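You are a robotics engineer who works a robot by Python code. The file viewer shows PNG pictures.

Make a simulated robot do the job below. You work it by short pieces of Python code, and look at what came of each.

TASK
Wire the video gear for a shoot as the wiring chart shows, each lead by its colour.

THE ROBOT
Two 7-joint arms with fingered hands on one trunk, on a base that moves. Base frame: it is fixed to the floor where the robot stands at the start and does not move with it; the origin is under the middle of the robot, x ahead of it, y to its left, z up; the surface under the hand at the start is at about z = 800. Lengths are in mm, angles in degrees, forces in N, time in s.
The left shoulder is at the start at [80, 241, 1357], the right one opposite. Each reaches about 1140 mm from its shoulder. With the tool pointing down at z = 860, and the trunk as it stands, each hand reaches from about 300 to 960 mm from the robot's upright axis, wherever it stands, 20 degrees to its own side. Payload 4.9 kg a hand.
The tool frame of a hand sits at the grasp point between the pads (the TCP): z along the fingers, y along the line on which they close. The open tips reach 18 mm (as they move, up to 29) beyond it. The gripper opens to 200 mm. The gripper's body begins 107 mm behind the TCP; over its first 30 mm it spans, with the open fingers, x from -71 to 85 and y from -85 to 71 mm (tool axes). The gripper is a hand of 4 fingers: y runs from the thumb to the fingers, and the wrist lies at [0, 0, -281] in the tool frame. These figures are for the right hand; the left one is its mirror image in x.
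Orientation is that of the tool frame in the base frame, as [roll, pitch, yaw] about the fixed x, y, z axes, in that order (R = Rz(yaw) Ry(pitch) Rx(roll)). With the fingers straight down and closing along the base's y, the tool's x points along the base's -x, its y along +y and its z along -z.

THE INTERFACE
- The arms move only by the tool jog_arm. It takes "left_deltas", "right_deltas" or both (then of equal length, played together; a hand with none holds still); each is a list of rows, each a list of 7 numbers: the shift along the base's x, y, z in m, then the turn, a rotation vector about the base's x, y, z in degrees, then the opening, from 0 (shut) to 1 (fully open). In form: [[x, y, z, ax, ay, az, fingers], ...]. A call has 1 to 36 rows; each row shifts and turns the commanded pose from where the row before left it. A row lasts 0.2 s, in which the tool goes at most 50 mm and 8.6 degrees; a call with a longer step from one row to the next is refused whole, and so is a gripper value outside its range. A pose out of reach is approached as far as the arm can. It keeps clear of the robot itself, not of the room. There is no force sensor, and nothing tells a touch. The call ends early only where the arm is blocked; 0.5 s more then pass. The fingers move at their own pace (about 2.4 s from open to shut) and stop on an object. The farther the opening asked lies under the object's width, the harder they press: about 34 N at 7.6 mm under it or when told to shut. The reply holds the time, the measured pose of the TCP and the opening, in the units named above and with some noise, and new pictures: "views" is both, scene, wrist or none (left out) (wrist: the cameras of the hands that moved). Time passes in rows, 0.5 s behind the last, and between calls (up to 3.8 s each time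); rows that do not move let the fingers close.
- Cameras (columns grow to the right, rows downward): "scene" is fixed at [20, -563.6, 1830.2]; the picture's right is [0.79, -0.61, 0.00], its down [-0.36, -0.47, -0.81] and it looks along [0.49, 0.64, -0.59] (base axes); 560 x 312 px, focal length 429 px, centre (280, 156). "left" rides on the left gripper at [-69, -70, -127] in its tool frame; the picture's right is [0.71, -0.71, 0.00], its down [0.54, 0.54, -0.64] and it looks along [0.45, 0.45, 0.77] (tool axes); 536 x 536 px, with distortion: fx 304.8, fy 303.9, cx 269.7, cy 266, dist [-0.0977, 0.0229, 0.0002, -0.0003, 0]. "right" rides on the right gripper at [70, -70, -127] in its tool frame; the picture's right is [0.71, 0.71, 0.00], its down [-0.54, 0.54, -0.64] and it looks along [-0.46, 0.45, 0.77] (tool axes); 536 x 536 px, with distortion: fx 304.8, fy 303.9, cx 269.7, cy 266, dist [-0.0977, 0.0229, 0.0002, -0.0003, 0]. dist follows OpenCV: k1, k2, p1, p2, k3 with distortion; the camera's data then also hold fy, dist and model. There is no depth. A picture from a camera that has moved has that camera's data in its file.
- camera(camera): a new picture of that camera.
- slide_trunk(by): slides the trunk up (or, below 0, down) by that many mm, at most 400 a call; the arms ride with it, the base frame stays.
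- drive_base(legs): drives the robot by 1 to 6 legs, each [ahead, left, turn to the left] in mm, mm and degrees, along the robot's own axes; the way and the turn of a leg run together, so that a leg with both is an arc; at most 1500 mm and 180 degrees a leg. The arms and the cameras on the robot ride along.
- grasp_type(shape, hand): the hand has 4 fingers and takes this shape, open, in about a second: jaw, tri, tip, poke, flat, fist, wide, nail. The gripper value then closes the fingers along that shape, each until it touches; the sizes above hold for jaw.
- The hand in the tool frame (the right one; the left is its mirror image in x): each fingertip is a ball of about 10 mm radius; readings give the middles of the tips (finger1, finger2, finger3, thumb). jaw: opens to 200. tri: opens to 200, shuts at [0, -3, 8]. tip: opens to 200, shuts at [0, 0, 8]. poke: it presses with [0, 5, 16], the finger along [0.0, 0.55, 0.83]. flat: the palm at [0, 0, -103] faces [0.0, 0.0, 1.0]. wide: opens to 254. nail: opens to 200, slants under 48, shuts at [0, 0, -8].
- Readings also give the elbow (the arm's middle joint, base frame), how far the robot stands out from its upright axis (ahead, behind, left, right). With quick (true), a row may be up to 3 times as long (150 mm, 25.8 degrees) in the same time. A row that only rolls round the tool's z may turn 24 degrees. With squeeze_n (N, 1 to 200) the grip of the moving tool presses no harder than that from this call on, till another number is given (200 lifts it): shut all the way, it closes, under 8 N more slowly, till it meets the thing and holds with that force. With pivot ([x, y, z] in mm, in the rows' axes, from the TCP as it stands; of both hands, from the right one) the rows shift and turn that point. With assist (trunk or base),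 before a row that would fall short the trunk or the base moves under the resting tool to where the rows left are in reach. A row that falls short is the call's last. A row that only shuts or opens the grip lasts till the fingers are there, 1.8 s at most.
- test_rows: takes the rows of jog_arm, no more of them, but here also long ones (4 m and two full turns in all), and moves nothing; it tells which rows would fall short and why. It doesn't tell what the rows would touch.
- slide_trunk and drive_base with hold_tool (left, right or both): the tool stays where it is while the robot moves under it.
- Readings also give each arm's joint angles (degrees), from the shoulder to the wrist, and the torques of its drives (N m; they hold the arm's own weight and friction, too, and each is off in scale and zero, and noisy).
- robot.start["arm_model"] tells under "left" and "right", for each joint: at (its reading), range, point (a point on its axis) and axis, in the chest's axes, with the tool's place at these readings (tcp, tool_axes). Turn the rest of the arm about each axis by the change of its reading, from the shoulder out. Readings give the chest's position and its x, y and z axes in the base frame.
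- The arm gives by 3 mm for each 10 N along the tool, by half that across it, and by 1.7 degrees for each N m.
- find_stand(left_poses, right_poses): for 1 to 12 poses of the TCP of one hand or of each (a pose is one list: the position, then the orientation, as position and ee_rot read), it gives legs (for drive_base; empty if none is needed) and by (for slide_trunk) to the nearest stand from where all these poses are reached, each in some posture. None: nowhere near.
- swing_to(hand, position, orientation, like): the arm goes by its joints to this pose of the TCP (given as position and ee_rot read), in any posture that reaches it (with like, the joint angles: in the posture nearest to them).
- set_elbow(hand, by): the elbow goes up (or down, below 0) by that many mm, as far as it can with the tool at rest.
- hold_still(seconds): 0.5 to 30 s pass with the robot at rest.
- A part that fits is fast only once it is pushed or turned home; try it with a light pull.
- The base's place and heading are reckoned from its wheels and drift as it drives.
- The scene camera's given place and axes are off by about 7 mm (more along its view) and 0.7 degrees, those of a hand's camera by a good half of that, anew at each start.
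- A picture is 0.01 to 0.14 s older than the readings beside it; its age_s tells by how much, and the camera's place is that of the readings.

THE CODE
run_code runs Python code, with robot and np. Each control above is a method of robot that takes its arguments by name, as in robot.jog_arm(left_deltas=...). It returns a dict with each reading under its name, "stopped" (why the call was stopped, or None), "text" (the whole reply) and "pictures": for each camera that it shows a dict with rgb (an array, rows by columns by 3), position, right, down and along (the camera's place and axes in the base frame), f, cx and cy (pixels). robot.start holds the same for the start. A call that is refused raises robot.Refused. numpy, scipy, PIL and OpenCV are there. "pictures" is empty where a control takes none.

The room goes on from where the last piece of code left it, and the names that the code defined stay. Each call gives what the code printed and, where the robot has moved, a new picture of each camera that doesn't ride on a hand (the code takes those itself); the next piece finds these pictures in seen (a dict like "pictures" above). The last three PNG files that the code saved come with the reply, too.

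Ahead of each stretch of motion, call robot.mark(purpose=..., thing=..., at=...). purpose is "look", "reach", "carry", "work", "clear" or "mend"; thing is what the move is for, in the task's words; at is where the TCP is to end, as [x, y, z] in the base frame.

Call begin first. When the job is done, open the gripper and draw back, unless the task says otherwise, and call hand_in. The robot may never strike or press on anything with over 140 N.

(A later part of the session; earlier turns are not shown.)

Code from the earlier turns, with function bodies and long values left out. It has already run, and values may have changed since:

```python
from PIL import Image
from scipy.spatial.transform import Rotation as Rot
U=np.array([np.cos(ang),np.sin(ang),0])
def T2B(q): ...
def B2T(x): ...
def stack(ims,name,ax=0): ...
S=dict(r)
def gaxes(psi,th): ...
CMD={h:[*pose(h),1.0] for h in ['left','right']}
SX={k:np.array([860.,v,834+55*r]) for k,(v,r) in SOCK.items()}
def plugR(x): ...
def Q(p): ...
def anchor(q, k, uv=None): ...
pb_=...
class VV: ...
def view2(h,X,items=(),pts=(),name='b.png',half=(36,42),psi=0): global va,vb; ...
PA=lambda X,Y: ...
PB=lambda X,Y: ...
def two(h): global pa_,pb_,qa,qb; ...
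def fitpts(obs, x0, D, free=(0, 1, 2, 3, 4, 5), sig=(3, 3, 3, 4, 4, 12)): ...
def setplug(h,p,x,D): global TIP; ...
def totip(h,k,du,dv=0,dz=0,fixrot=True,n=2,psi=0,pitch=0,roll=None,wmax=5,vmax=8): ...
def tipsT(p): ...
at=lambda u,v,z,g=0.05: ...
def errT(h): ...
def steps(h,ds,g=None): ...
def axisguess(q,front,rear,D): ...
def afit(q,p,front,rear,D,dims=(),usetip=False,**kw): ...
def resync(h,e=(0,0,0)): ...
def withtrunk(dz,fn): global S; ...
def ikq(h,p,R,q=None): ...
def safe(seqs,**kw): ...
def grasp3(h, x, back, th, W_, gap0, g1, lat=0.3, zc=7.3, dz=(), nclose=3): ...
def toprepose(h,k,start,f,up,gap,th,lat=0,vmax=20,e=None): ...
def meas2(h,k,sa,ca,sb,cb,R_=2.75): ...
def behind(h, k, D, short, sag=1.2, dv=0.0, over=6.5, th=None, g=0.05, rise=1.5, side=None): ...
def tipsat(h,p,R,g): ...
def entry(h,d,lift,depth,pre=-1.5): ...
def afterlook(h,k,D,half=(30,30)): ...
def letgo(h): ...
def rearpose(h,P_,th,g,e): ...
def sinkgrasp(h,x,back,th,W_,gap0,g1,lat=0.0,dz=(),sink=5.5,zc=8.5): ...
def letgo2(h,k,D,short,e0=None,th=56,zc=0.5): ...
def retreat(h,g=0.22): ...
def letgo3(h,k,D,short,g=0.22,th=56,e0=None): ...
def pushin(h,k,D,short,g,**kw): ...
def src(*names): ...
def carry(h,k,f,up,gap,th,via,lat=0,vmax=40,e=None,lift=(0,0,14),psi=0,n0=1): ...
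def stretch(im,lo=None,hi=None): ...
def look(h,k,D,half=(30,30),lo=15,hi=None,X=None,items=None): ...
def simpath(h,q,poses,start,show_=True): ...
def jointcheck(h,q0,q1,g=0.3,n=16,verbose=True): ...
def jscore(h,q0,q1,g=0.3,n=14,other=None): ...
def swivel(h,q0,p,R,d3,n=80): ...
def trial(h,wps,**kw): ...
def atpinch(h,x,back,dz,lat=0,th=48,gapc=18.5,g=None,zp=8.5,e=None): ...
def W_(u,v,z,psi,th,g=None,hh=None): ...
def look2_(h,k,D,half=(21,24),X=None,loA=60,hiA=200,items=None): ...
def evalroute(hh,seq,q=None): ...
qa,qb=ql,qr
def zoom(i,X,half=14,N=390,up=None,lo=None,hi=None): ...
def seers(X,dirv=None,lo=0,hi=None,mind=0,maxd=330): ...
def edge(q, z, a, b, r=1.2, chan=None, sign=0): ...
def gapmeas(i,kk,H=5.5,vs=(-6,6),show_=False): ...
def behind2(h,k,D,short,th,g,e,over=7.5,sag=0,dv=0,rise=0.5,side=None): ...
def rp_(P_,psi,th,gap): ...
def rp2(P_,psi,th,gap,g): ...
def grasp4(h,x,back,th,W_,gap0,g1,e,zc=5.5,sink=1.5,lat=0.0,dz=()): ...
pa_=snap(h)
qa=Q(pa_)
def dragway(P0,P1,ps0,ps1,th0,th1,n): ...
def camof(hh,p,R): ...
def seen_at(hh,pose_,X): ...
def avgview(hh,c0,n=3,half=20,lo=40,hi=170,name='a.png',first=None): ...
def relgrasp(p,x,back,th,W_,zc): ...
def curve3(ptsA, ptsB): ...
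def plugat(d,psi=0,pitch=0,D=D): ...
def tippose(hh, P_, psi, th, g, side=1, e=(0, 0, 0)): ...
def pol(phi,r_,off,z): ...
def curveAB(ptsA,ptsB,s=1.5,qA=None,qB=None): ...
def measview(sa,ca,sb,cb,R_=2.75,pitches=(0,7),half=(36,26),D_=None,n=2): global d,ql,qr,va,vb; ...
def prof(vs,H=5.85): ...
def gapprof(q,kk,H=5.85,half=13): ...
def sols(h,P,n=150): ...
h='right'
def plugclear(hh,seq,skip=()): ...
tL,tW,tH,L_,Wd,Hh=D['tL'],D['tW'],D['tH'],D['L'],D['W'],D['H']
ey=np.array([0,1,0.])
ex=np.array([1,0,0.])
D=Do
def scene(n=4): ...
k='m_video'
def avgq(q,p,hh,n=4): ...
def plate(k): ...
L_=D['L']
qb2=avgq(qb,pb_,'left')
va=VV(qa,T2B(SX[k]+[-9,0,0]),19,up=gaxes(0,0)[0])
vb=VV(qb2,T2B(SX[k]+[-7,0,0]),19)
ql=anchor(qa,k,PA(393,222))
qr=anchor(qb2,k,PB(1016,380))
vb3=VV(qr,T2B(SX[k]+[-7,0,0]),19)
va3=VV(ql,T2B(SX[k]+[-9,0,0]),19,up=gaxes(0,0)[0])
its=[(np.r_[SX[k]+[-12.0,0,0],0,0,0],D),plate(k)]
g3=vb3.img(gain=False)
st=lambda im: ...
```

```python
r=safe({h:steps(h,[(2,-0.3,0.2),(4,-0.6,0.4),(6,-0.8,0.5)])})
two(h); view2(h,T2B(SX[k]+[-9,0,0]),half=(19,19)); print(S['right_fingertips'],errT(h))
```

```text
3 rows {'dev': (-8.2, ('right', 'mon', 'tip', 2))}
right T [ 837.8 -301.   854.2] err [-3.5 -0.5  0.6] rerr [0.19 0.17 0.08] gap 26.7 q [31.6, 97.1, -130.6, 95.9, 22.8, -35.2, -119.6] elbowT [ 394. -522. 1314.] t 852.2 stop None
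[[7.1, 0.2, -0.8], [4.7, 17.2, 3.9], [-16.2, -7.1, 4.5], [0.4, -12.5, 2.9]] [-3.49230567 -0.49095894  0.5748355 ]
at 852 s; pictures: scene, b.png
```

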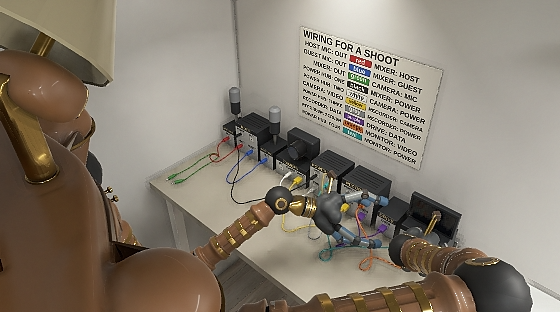

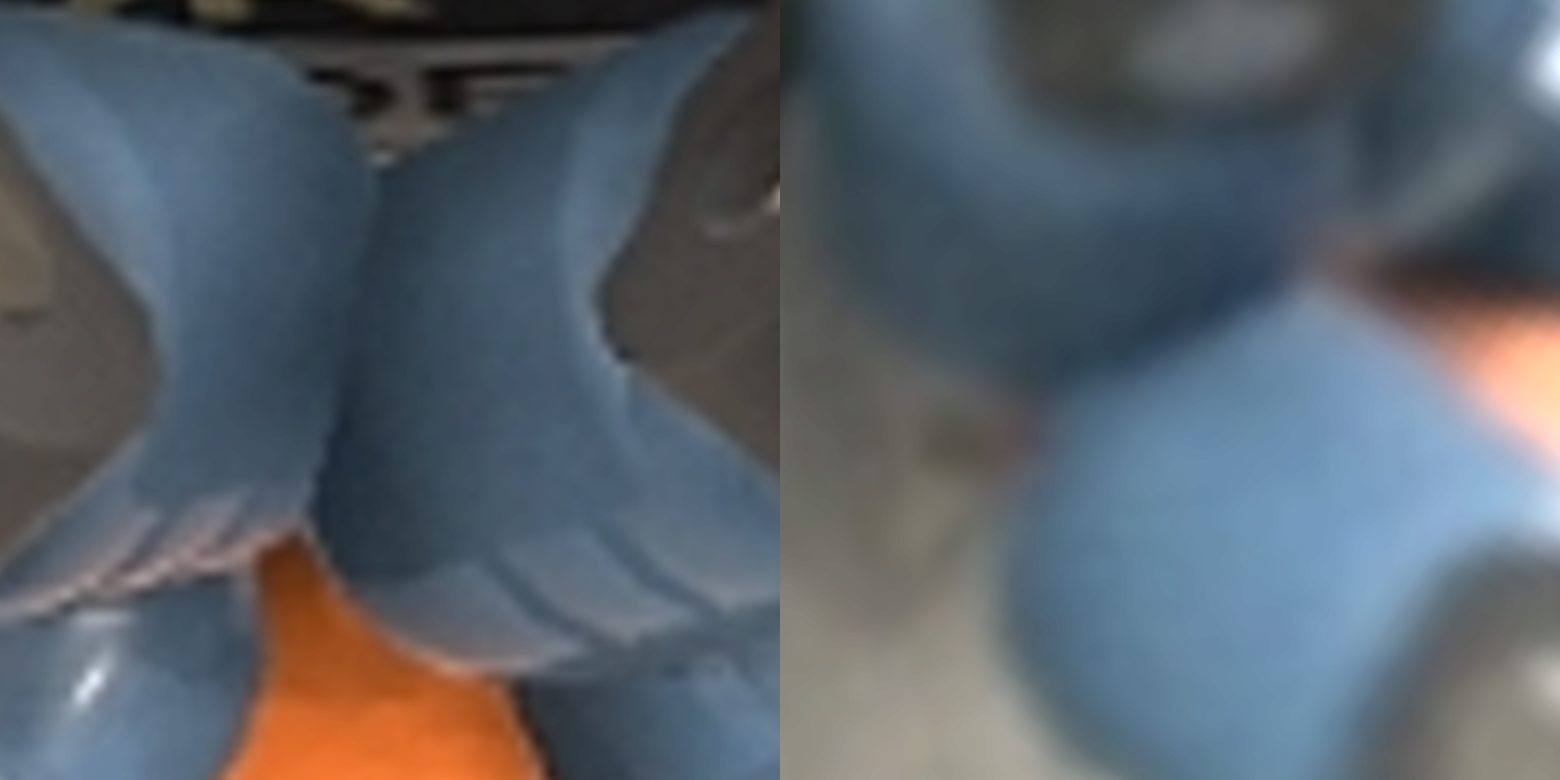

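```python
c=CMD[h]
s=[(c[0]+T2B([-2.5,0.4,0.3]),c[1],0.04),(c[0]+T2B([-5,0.5,2.5]),c[1],0.10),(c[0]+T2B([-11,0.5,6]),c[1],0.18),(c[0]+T2B([-20,0.5,8]),c[1],0.19),(c[0]+T2B([-28,0.5,8]),c[1],0.17)]
r=safe({h:s},squeeze_n=2)
two(h); view2(h,T2B(SX[k]+[-20,0,0]),half=(32,32),items=[(np.r_[SX[k]+[-4,0,0],0,0,0],D)]); print(S['right_fingertips'],errT(h),tipsT(pa_).round(1))
```

```text
5 rows {'dev': (-6.2, ('right', 'mon', 'tip', 1))}
right T [ 811.  -301.6  861.9] err [-2.3 -1.6  0.3] rerr [ 0.22 -0.22 -0.12] gap 33.9 q [34.2, 98.0, -129.9, 101.2, 20.7, -38.3, -118.2] elbowT [ 380. -539. 1322.] t 855.8 stop None
[[27.3, 0.6, 7.1], [0.2, 26.4, 8.2], [-26.9, -0.4, 7.9], [-0.1, -26.0, 7.9]] [-2.2936228  -1.63857019  0.2748355 ] [[ 829.5 -321.   870.8]
 [ 805.2 -320.3  842.4]
 [ 803.7 -282.2  843. ]
 [ 828.6 -282.8  870.5]]
at 856 s; pictures: scene, b.png
```

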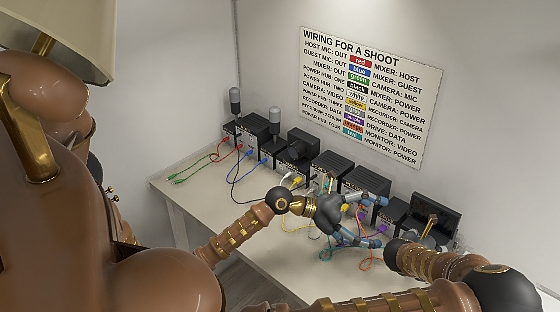

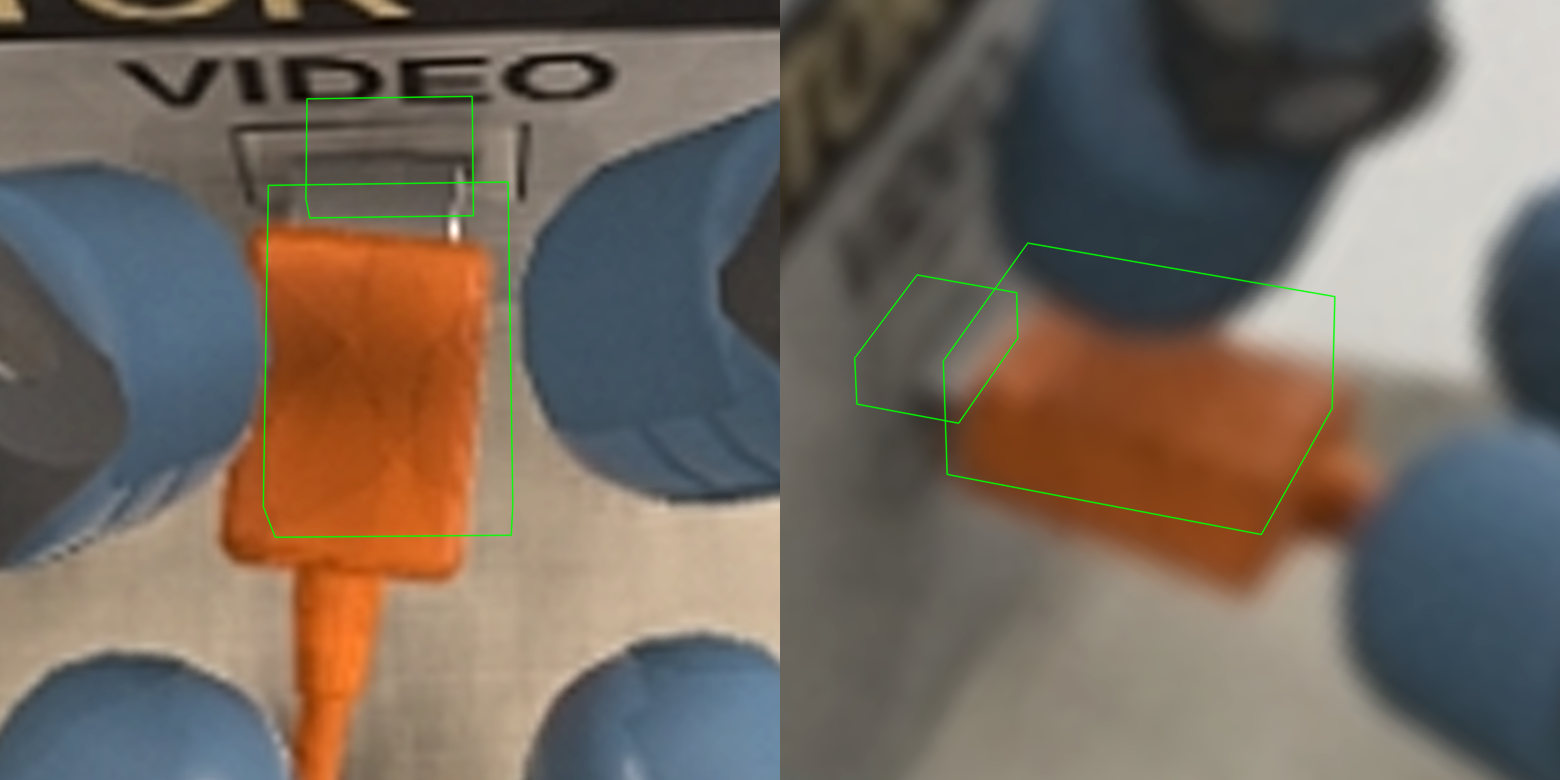

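```python
qb2=avgq(qb,pb_,'left',3)
ql=anchor(qa,k,PA(382,163)); vb=VV(qb2,T2B(SX[k]+[-20,0,0]),32); g3=vb.img(gain=False)
qr=dict(qb2); 
obs=[(ql,PA(250,226),[0,Wd/2,Hh/2]),(ql,PA(490,247),[0,-Wd/2,Hh/2]),(ql,PA(222,530),[-L_+1.5,Wd/2,0],ex),(ql,PA(462,560),[-L_+1.5,-Wd/2,0],ex),(ql,PA(340,568),[-L_,0,Hh/2],ey),(ql,PA(330,695),[-L_-10,0,0],ex)]
stack([stretch(g3,np.percentile(g3,5),np.percentile(g3,80)),stretch(vb.img([plate(k)],gain=False),np.percentile(g3,5),np.percentile(g3,80))],'a.png',1)
```

```text
anchor m_video [ 1.06 -0.03] 1.0
at 856 s; pictures: a.png
```

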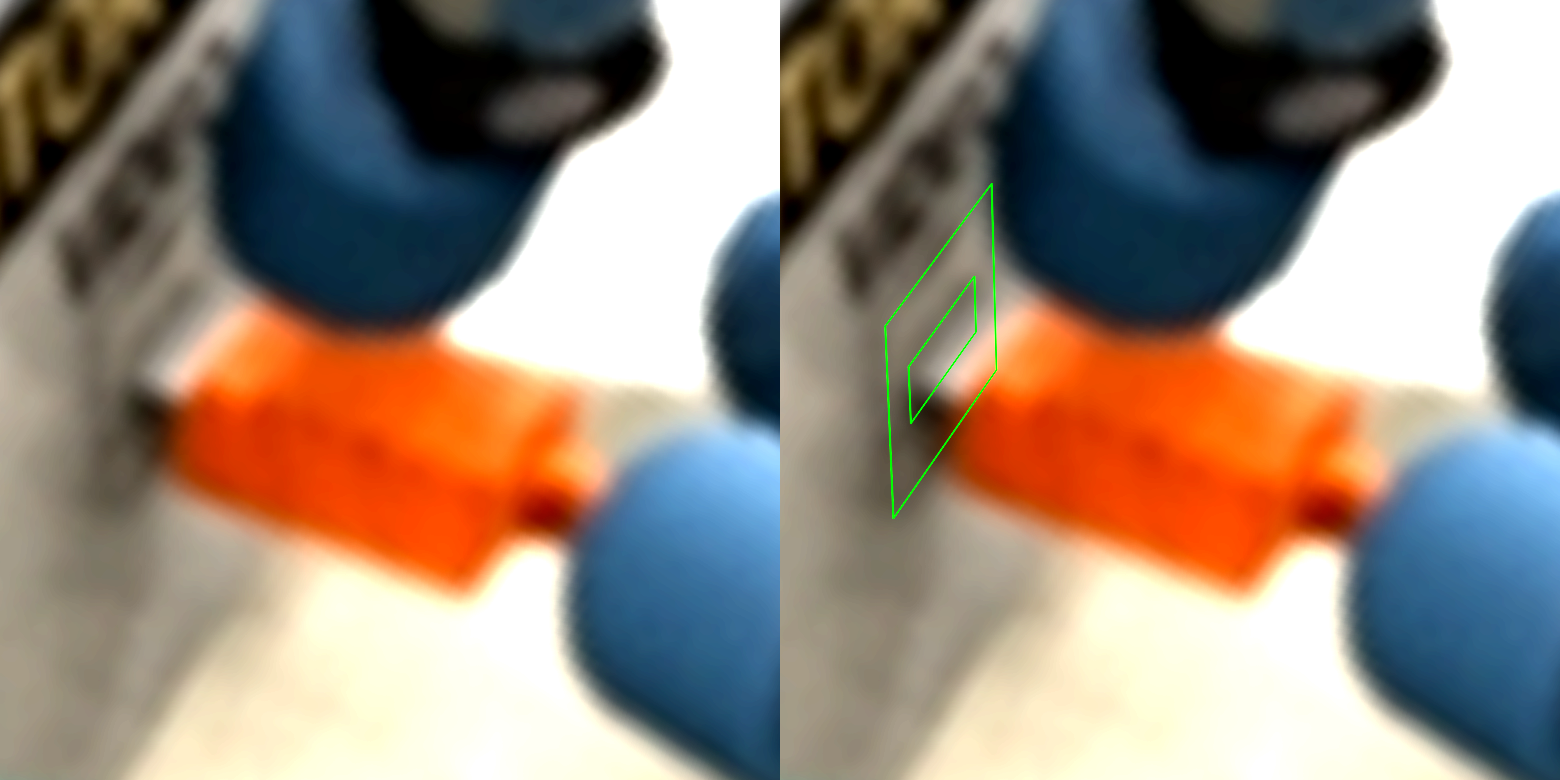

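```python
qr=anchor(qb2,k,PB(927,346))
PBl=lambda X,Y: vb.src(X,Y)
obs+= [(qr,PBl(165,472),[0,Wd/2,-Hh/2]),(qr,PBl(468,605),[-L_,Wd/2,-Hh/2]),(qr,PBl(588,388),[-L_,-Wd/2,Hh/2]),(qr,PBl(300,535),[-12,Wd/2,-Hh/2],ex),(qr,PBl(480,352),[-18,-Wd/2,Hh/2],ex)]
xh=fitpts(obs,np.r_[SX[k]+[-6,0,0],-5,9,0],D,sig=(3,3,3,4,6,5)); print((xh-np.r_[SX[k],0,0,0]).round(1))
for d_ in (-9,0,27,32,37): print(d_,(B2T(T2B(xh[:3])-plugR(xh)[:,0]*d_)-SX[k]).round(1))
va=VV(ql,T2B(SX[k]+[-24,0,0]),32,up=gaxes(0,0)[0]); vb=VV(qr,T2B(SX[k]+[-20,0,0]),32)
stack([va.img([(xh,D)]),vb.img([(xh,D)])],'a.png',1)
```

```text
anchor m_video [0.47 1.09] 1.0
res px [-0.   0.1  0.   0.2 -0.3  0.2  0.2  0.  -0.3  0.1 -0.1 -0.4 -0.2 -0.5 -0.1 -0.4] sd [0.1 0.2 0.4 0.5 1.1 2. ]
[-7.5  1.2 -0.1 -5.3 10.8  5.6]
-9 [1.3 0.4 1.6]
0 [-7.5  1.2 -0.1]
27 [-33.9   3.6  -5.1]
32 [-38.8   4.1  -6.1]
37 [-43.7   4.6  -7. ]
at 856 s; pictures: a.png
```

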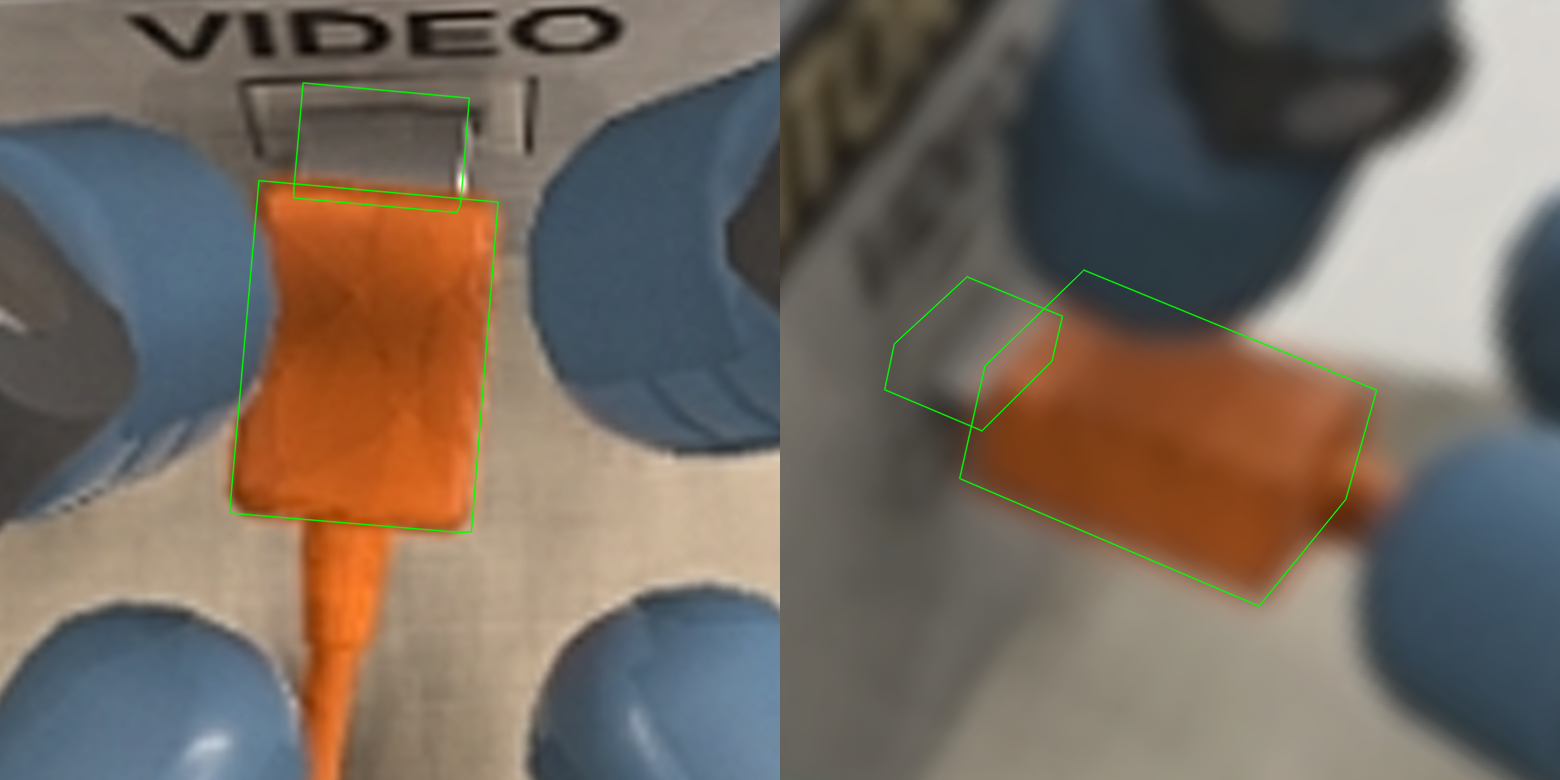

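```python
robot.mark(purpose='mend',thing='orange lead plug in monitor video',at=T2B(SX[k]+[-40,4,10]).round().tolist())
e=np.array([-1.2,-1.0,0.3]); s0=SX[k]
s=[rearpose(h,s0+[-52,4.5,1],51,0.16,e),rearpose(h,s0+[-50,5.2,-5],56,0.15,e),rearpose(h,s0+[-47,5.0,-8.2],56,0.14,e)]
r=safe({h:s},squeeze_n=8)
two(h); view2(h,T2B(SX[k]+[-26,0,0]),half=(34,36),items=[]); print(S['right_fingertips'],errT(h),(tipsT(pa_)-s0).round(1))
```

```text
3 rows {}
right T [ 812.9 -295.7  850.9] err [-0.8 -1.4  0.6] rerr [ 0.21 -0.39  0.11] gap 29.2 q [36.6, 90.2, -127.7, 102.1, 5.2, -47.3, -113.3] elbowT [ 371. -554. 1265.] t 856.9 stop None
[[22.4, -0.1, 7.6], [-0.2, 23.9, 7.2], [-22.9, 0.3, 6.8], [0.0, -23.2, 7.7]] [-0.81112454 -1.43715515  0.61395375] [[-28.6 -11.2  19.6]
 [-47.2 -12.1  -7.6]
 [-47.2  20.6  -6.7]
 [-28.3  21.   20.1]]
at 857 s; pictures: scene, b.png
```

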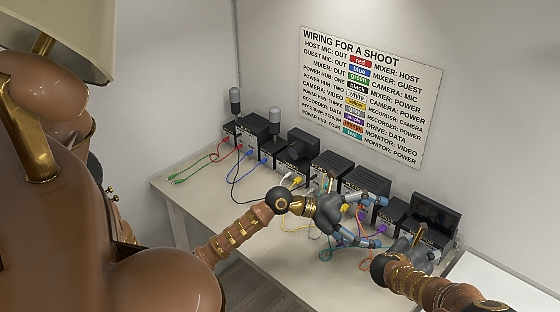

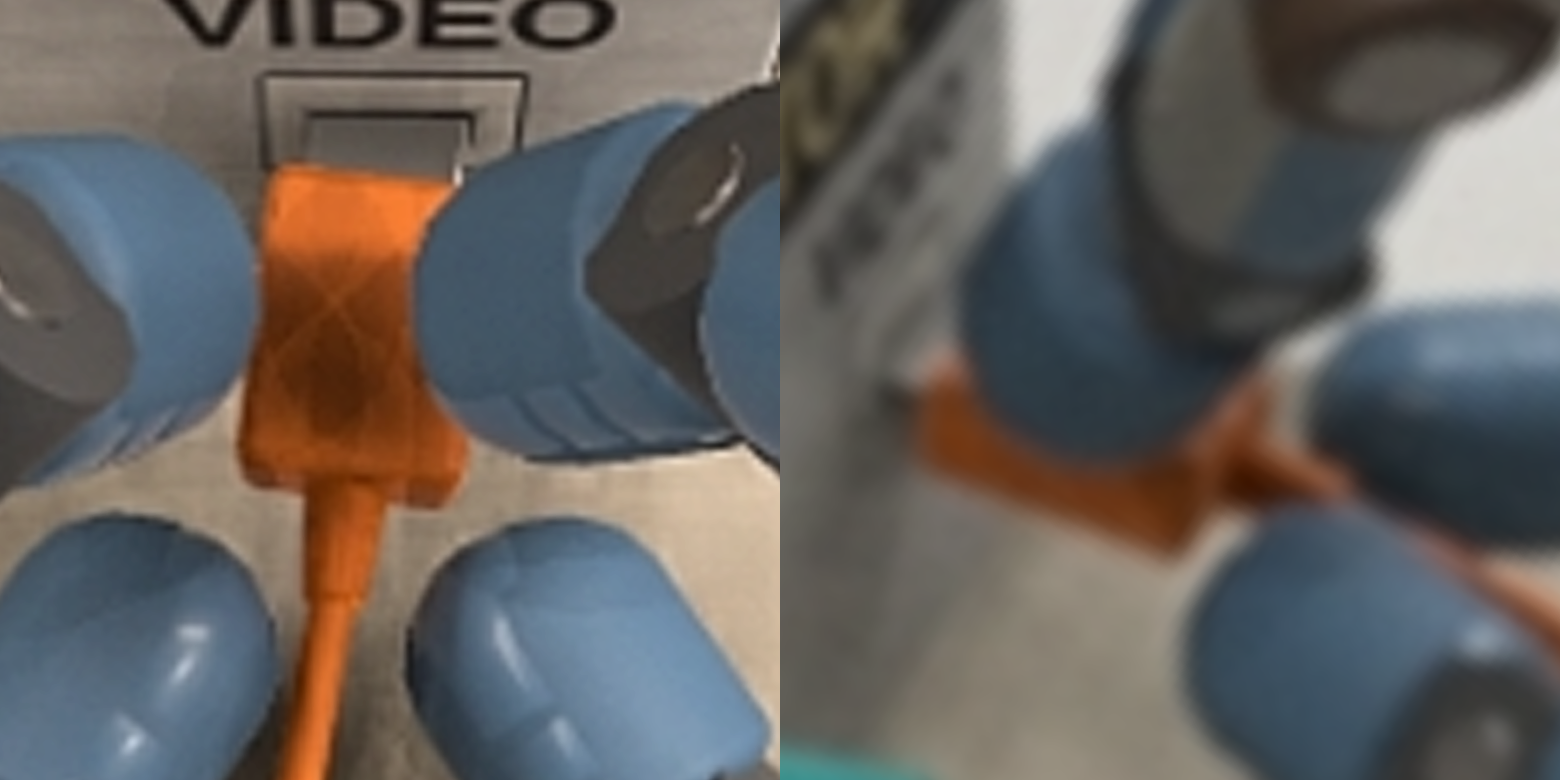

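```python
e=np.array([-1.0,-1.1,0.5])
def rp(P_,g,gs=0.077): 
    a=rearpose(h,s0+np.array(P_),56,gs,e); return (a[0],a[1],g)
s=[rearpose(h,s0+[-45.2,5.0,-8.5],56,0.10,e),rp([-44.2,4.8,-8.3],0.055),rp([-43.9,4.8,-8.3],0.055),rp([-43.6,3.4,-6],0.055),rp([-43.2,1.8,-3.4],0.055),rp([-42.6,0.3,-1.0],0.055)]
r=safe({h:s},squeeze_n=8)
two(h); view2(h,T2B(SX[k]+[-22,0,0]),half=(30,32),items=[]); print(S['right_fingertips'],errT(h),(tipsT(pa_)-s0).round(1))
```

```text
6 rows {}
right T [ 812.3 -299.5  854.2] err [-3.2 -0.7  0.6] rerr [ 0.25 -0.27  0.15] gap 13.6 q [36.9, 90.6, -127.7, 102.2, 5.5, -46.7, -113.4] elbowT [ 368. -553. 1266.] t 858.4 stop None
[[12.9, 0.4, 5.8], [0.0, 16.0, 7.2], [-13.8, -0.3, 7.1], [0.3, -12.3, 6.3]] [-3.18386429 -0.68024596  0.60712772] [[-34.7  -8.7  18. ]
 [-44.7 -10.5   0.5]
 [-43.8  10.7   2.1]
 [-34.3   9.2  17.9]]
at 858 s; pictures: scene, b.png
```

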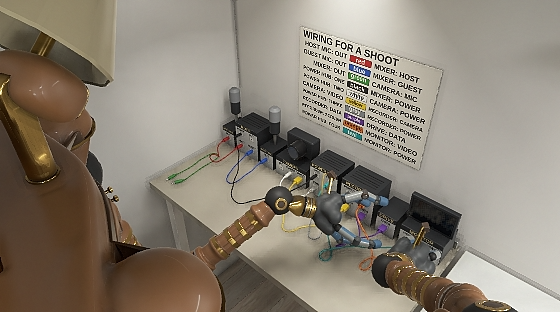

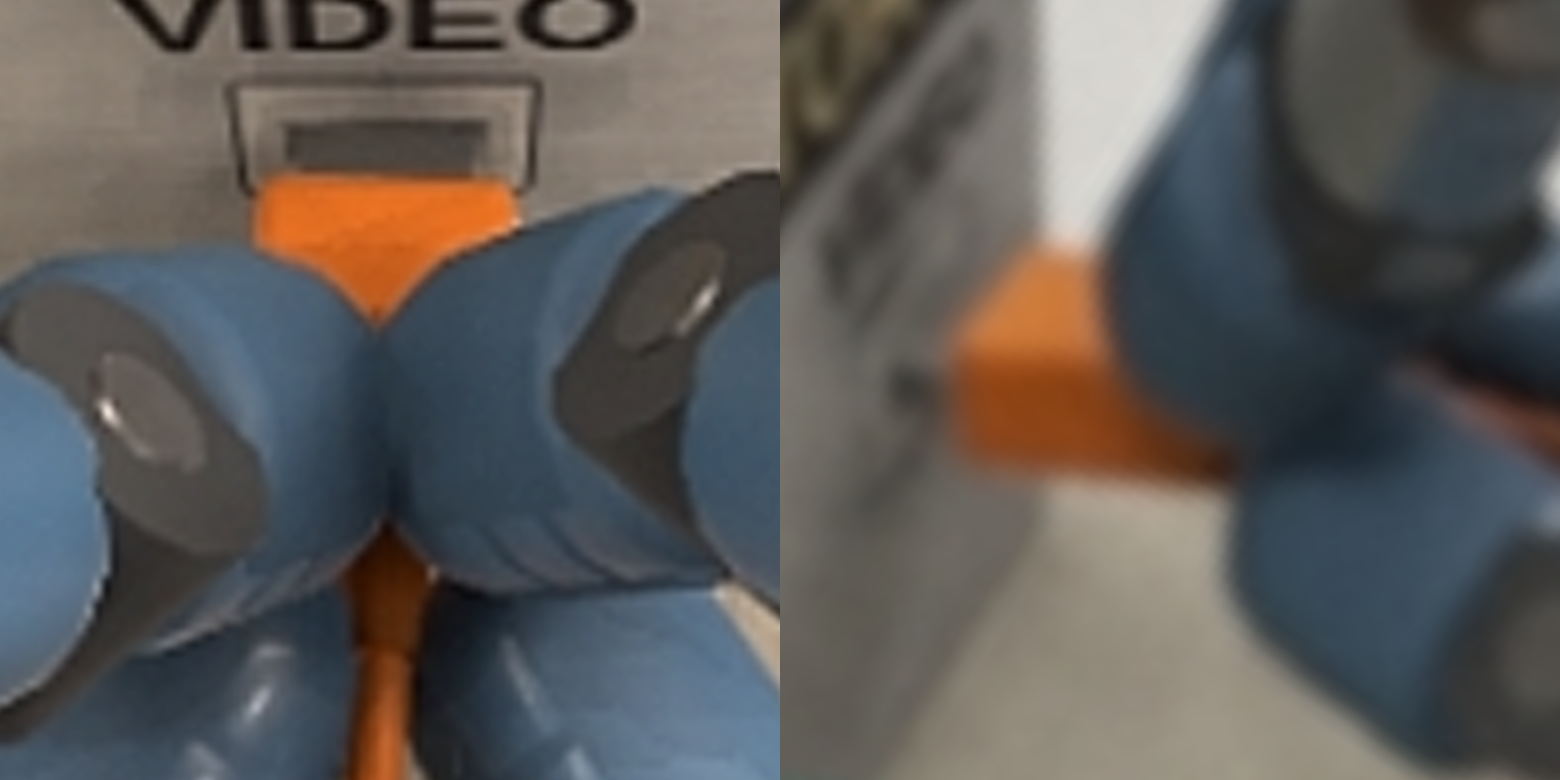

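```python
ql=anchor(qa,k,PA(387,133)); qb2=avgq(qb,pb_,'left',2)
qr=dict(qb2); 
for n_ in ('right','down','along'): pass
qr=anchor(qb2,k,PB(915,335))
obs=[(ql,PA(256,174),[0,Wd/2,Hh/2]),(ql,PA(519,182),[0,-Wd/2,Hh/2]),(ql,PA(385,650),[-L_-10,0,0],ex),
     (qr,PB(950,340),[0,Wd/2,Hh/2]),(qr,PB(958,466),[0,Wd/2,-Hh/2]),(qr,PB(1030,243),[0,-Wd/2,Hh/2]),(qr,PB(1220,486),[-22,Wd/2,-Hh/2],ex),(qr,PB(1100,360),[-12,Wd/2,Hh/2],ex)]
xh=fitpts(obs,np.r_[SX[k]+[-6,0,0],-1,-5,0],D,sig=(3,3,3,4,6,5)); print((xh-np.r_[SX[k],0,0,0]).round(1))
for d_ in (-9,0,27,37): print(d_,(B2T(T2B(xh[:3])-plugR(xh)[:,0]*d_)-SX[k]).round(1))
va=VV(ql,T2B(SX[k]+[-22,0,0]),30,up=gaxes(0,0)[0]); vb=VV(qr,T2B(SX[k]+[-18,0,0]),28)
stack([va.img([(xh,D)]),vb.img([(xh,D),plate(k)])],'a.png',1)
```

```text
anchor m_video [0.38 0.82] 1.0
anchor m_video [-0.41  0.71] 1.0
res px [ 0.6 -0.2 -0.7 -0.1 -0.  -0.3  0.1  0.2  0.2  0.2  0.2  0.3 -0.2] sd [0.2 0.2 0.3 0.5 1.3 1.3]
[-7.5  0.3  0.1  0.3 -5.6  4.5]
-9 [ 1.4  0.3 -0.8]
0 [-7.5  0.3  0.1]
27 [-34.4   0.1   2.7]
37 [-44.3   0.1   3.7]
at 858 s; pictures: a.png
```

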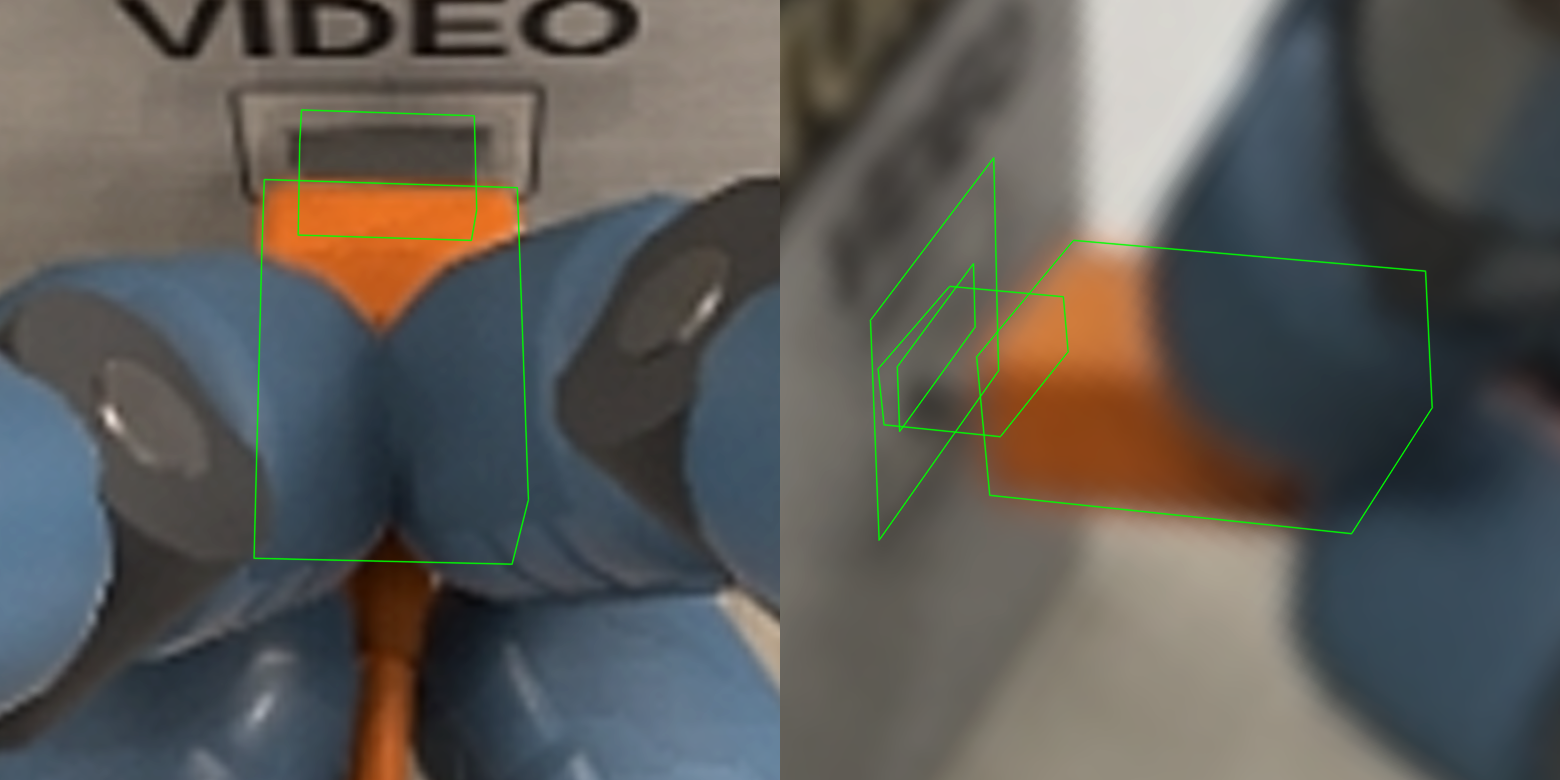

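```python
setplug(h,pa_,xh,D)
s=totip(h,k,1.7,0.1,-0.3,psi=0,pitch=-0.5,roll=0,n=3,wmax=3)
c=s[-1]; s+=[(c[0]+T2B([d_,-0.12*d_,0]),c[1],c[2]) for d_ in (1.5,3.0)]
print([B2T(a[0]).round(1).tolist() for a in s], B2T(CMD[h][0]).round(1))
r=safe({h:s},squeeze_n=12)
two(h); view2(h,T2B(SX[k]+[-16,0,0]),half=(24,26),items=[]); print(S['right_fingertips'],errT(h),(tipsT(pa_)-s0).round(1))
```

```text
[[815.1, -298.5, 852.4], [814.8, -298.3, 851.1], [814.6, -298.0, 849.8], [816.1, -298.2, 849.8], [817.6, -298.4, 849.8]] [ 815.5 -298.8  853.6]
5 rows {}
right T [ 813.  -299.   851.1] err [-4.6 -0.6  1.3] rerr [ 0.03  0.07 -0.21] gap 12.3 q [36.0, 87.9, -128.7, 102.0, -1.4, -53.3, -113.3] elbowT [ 372. -549. 1241.] t 859.9 stop None
[[12.5, 0.8, 5.9], [-0.3, 14.8, 7.0], [-15.1, -0.9, 8.8], [-0.1, -11.7, 4.7]] [-4.61994371 -0.63787167  1.25292421] [[-34.6  -7.9  16. ]
 [-42.9 -10.   -1. ]
 [-40.8  11.5  -3. ]
 [-35.6   9.8  15.1]]
at 860 s; pictures: scene, b.png
```

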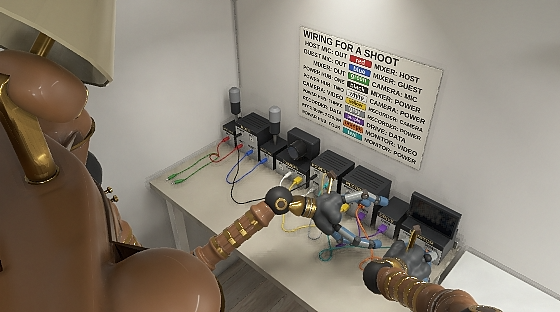

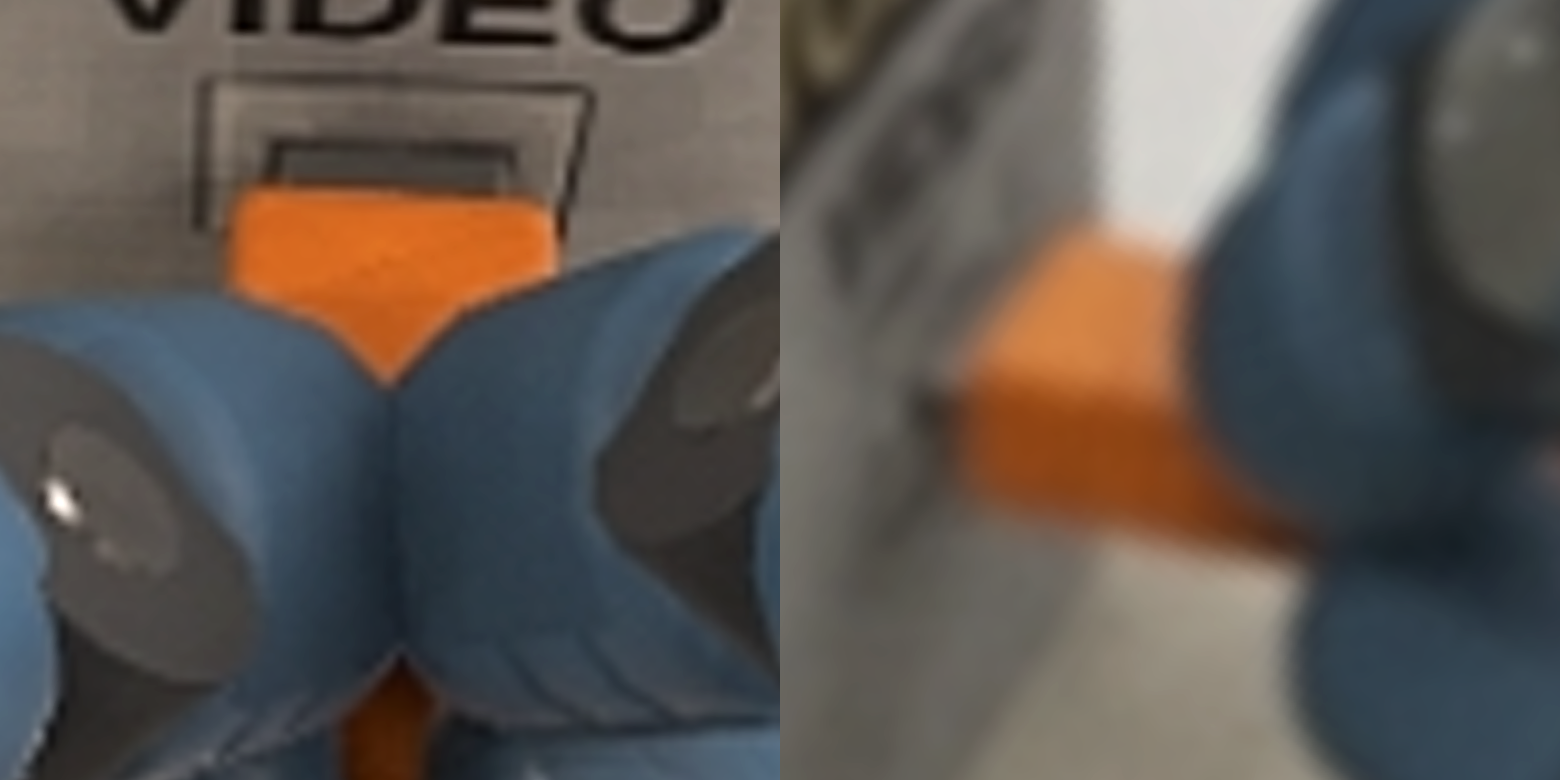

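```python
def about(h,axis,deg,pivotT,shift=(0,0,0),c=None):
    c=CMD[h] if c is None else c; Rr=Rot.from_rotvec(np.array(axis)*np.radians(deg)).as_matrix(); pv=T2B(pivotT)-T2B(errT(h))
    return (pv+Rr@(c[0]-pv)+T2B(np.array(shift,float)),Rr@c[1],c[2])
s=[about(h,U,a,s0+[-40,0,0],sh) for a,sh in [(-0.8,(1.2,-0.2,0)),(-1.5,(2.4,-0.4,0.1)),(-1.5,(3.6,-0.6,0.2))]]
r=safe({h:s},squeeze_n=20)
two(h); view2(h,T2B(SX[k]+[-16,0,0]),half=(24,26),items=[]); print(S['right_fingertips'],errT(h),(tipsT(pa_)-s0).round(1))
```

```text
3 rows {}
right T [ 816.2 -297.9  849.6] err [-5.   0.8 -0.4] rerr [ 0.32  0.02 -0.08] gap 10.8 q [35.4, 88.2, -129.0, 101.6, -0.9, -53.6, -114.0] elbowT [ 372. -544. 1245.] t 861.0 stop None
[[12.0, 1.7, 7.1], [0.6, 15.8, 7.4], [-15.1, -0.9, 8.8], [-0.1, -10.8, 5.1]] [-4.97436387  0.84291142 -0.41171085] [[-30.8  -7.   13.2]
 [-39.3 -10.5  -2.4]
 [-37.6  12.3  -4.7]
 [-32.3  10.4  12.7]]
at 861 s; pictures: scene, b.png
```

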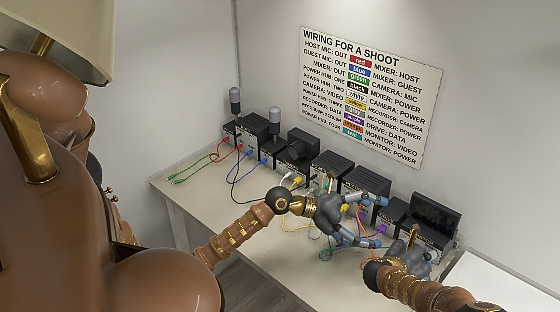

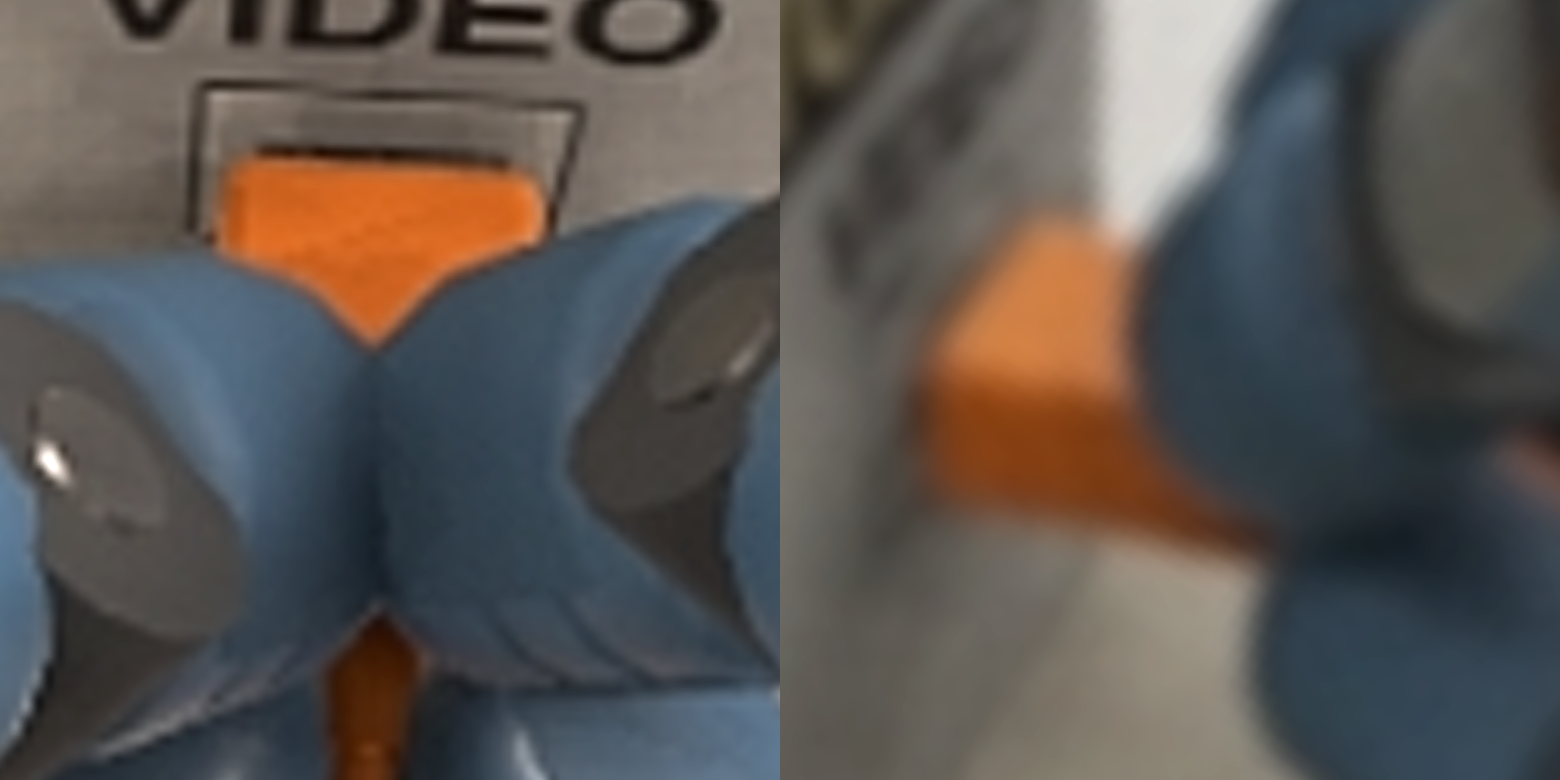

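```python
robot.mark(purpose='work',thing='press orange lead plug home in monitor video',at=T2B(SX[k]+[-36,2,10]).round().tolist())
r=safe({h:steps(h,[(2.4,-0.3,0.2),(4.8,-0.7,0.3),(7.0,-1.1,0.3)])},squeeze_n=40)
two(h); view2(h,T2B(SX[k]+[-16,0,0]),half=(24,26),items=[]); print(S['right_fingertips'],errT(h),(tipsT(pa_)-s0).round(1))
print(gapmeas(pa_['id'],k)[:3]); Image.fromarray(gapprof(Q(pa_),k,H=5.5)).save('a.png')
```

```text
3 rows {'dev': (5.5, ('right', 'mon', 'tip', 2))}
right T [ 819.8 -299.7  849.1] err [-8.3  0.1 -1.2] rerr [0.36 0.37 0.14] gap 10.9 q [35.1, 88.3, -128.9, 100.8, -0.4, -52.7, -114.1] elbowT [ 376. -541. 1248.] t 861.9 stop None
[[14.5, -0.3, 7.4], [0.1, 16.3, 8.4], [-14.6, -0.4, 7.1], [0.3, -13.0, 7.9]] [-8.33552446  0.0966049  -1.21171085] [[-25.3  -8.9  15.3]
 [-35.1 -12.4  -4. ]
 [-35.5   9.9  -4.3]
 [-25.3   9.9  12.3]]
(np.float64(0.648), np.float64(3.1), np.float64(0.64))
at 862 s; pictures: scene, b.png, a.png
```

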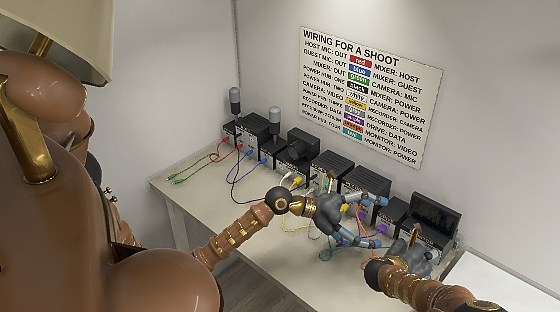

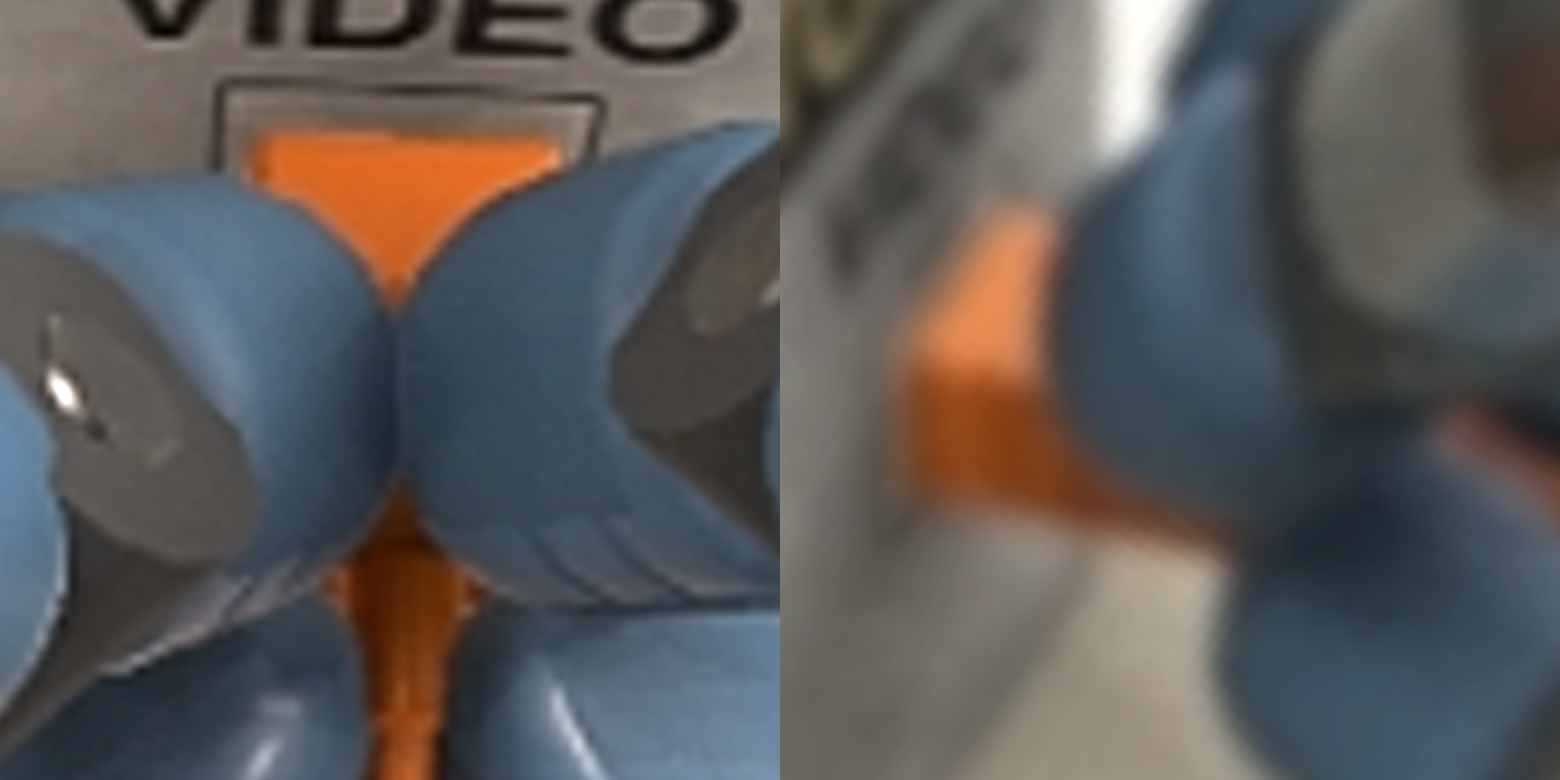

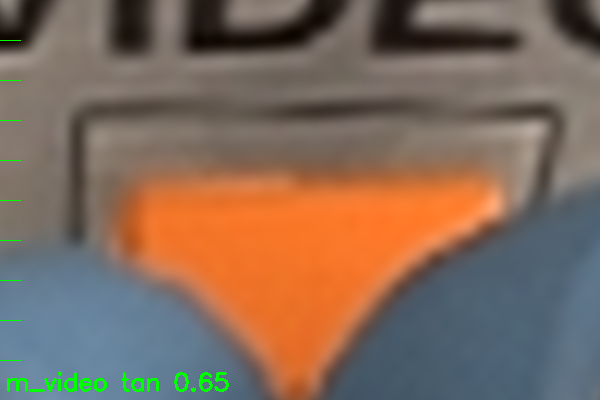

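```python
r=safe({h:steps(h,[(0.5,0,1.2),(1.0,-0.1,2.4)])})
two(h); print(S['right_fingertips'],errT(h),(tipsT(pa_)-s0).round(1))
print(gapmeas(pa_['id'],k)[:3]); Image.fromarray(gapprof(Q(pa_),k,H=5.5)).save('a.png')
```

```text
2 rows {'dev': (4.5, ('right', 'mon', 'tip', 1))}
right T [ 818.8 -299.   851.1] err [-10.4   0.9  -1.6] rerr [0.41 0.48 0.27] gap 11.5 q [35.0, 88.7, -128.9, 100.9, 0.2, -52.6, -114.3] elbowT [ 378. -542. 1248.] t 862.8 stop None
[[14.5, -0.4, 7.7], [-1.1, 16.7, 8.5], [-15.8, 0.9, 8.3], [0.5, -14.9, 7.8]] [-10.43290919   0.89356025  -1.61171085] [[-26.1  -8.2  17.2]
 [-36.7 -11.2  -3.1]
 [-36.5  10.3  -4.5]
 [-25.8  11.9  15.5]]
(np.float64(0.644), np.float64(2.4), np.float64(-0.05))
at 863 s; pictures: scene, a.png
```

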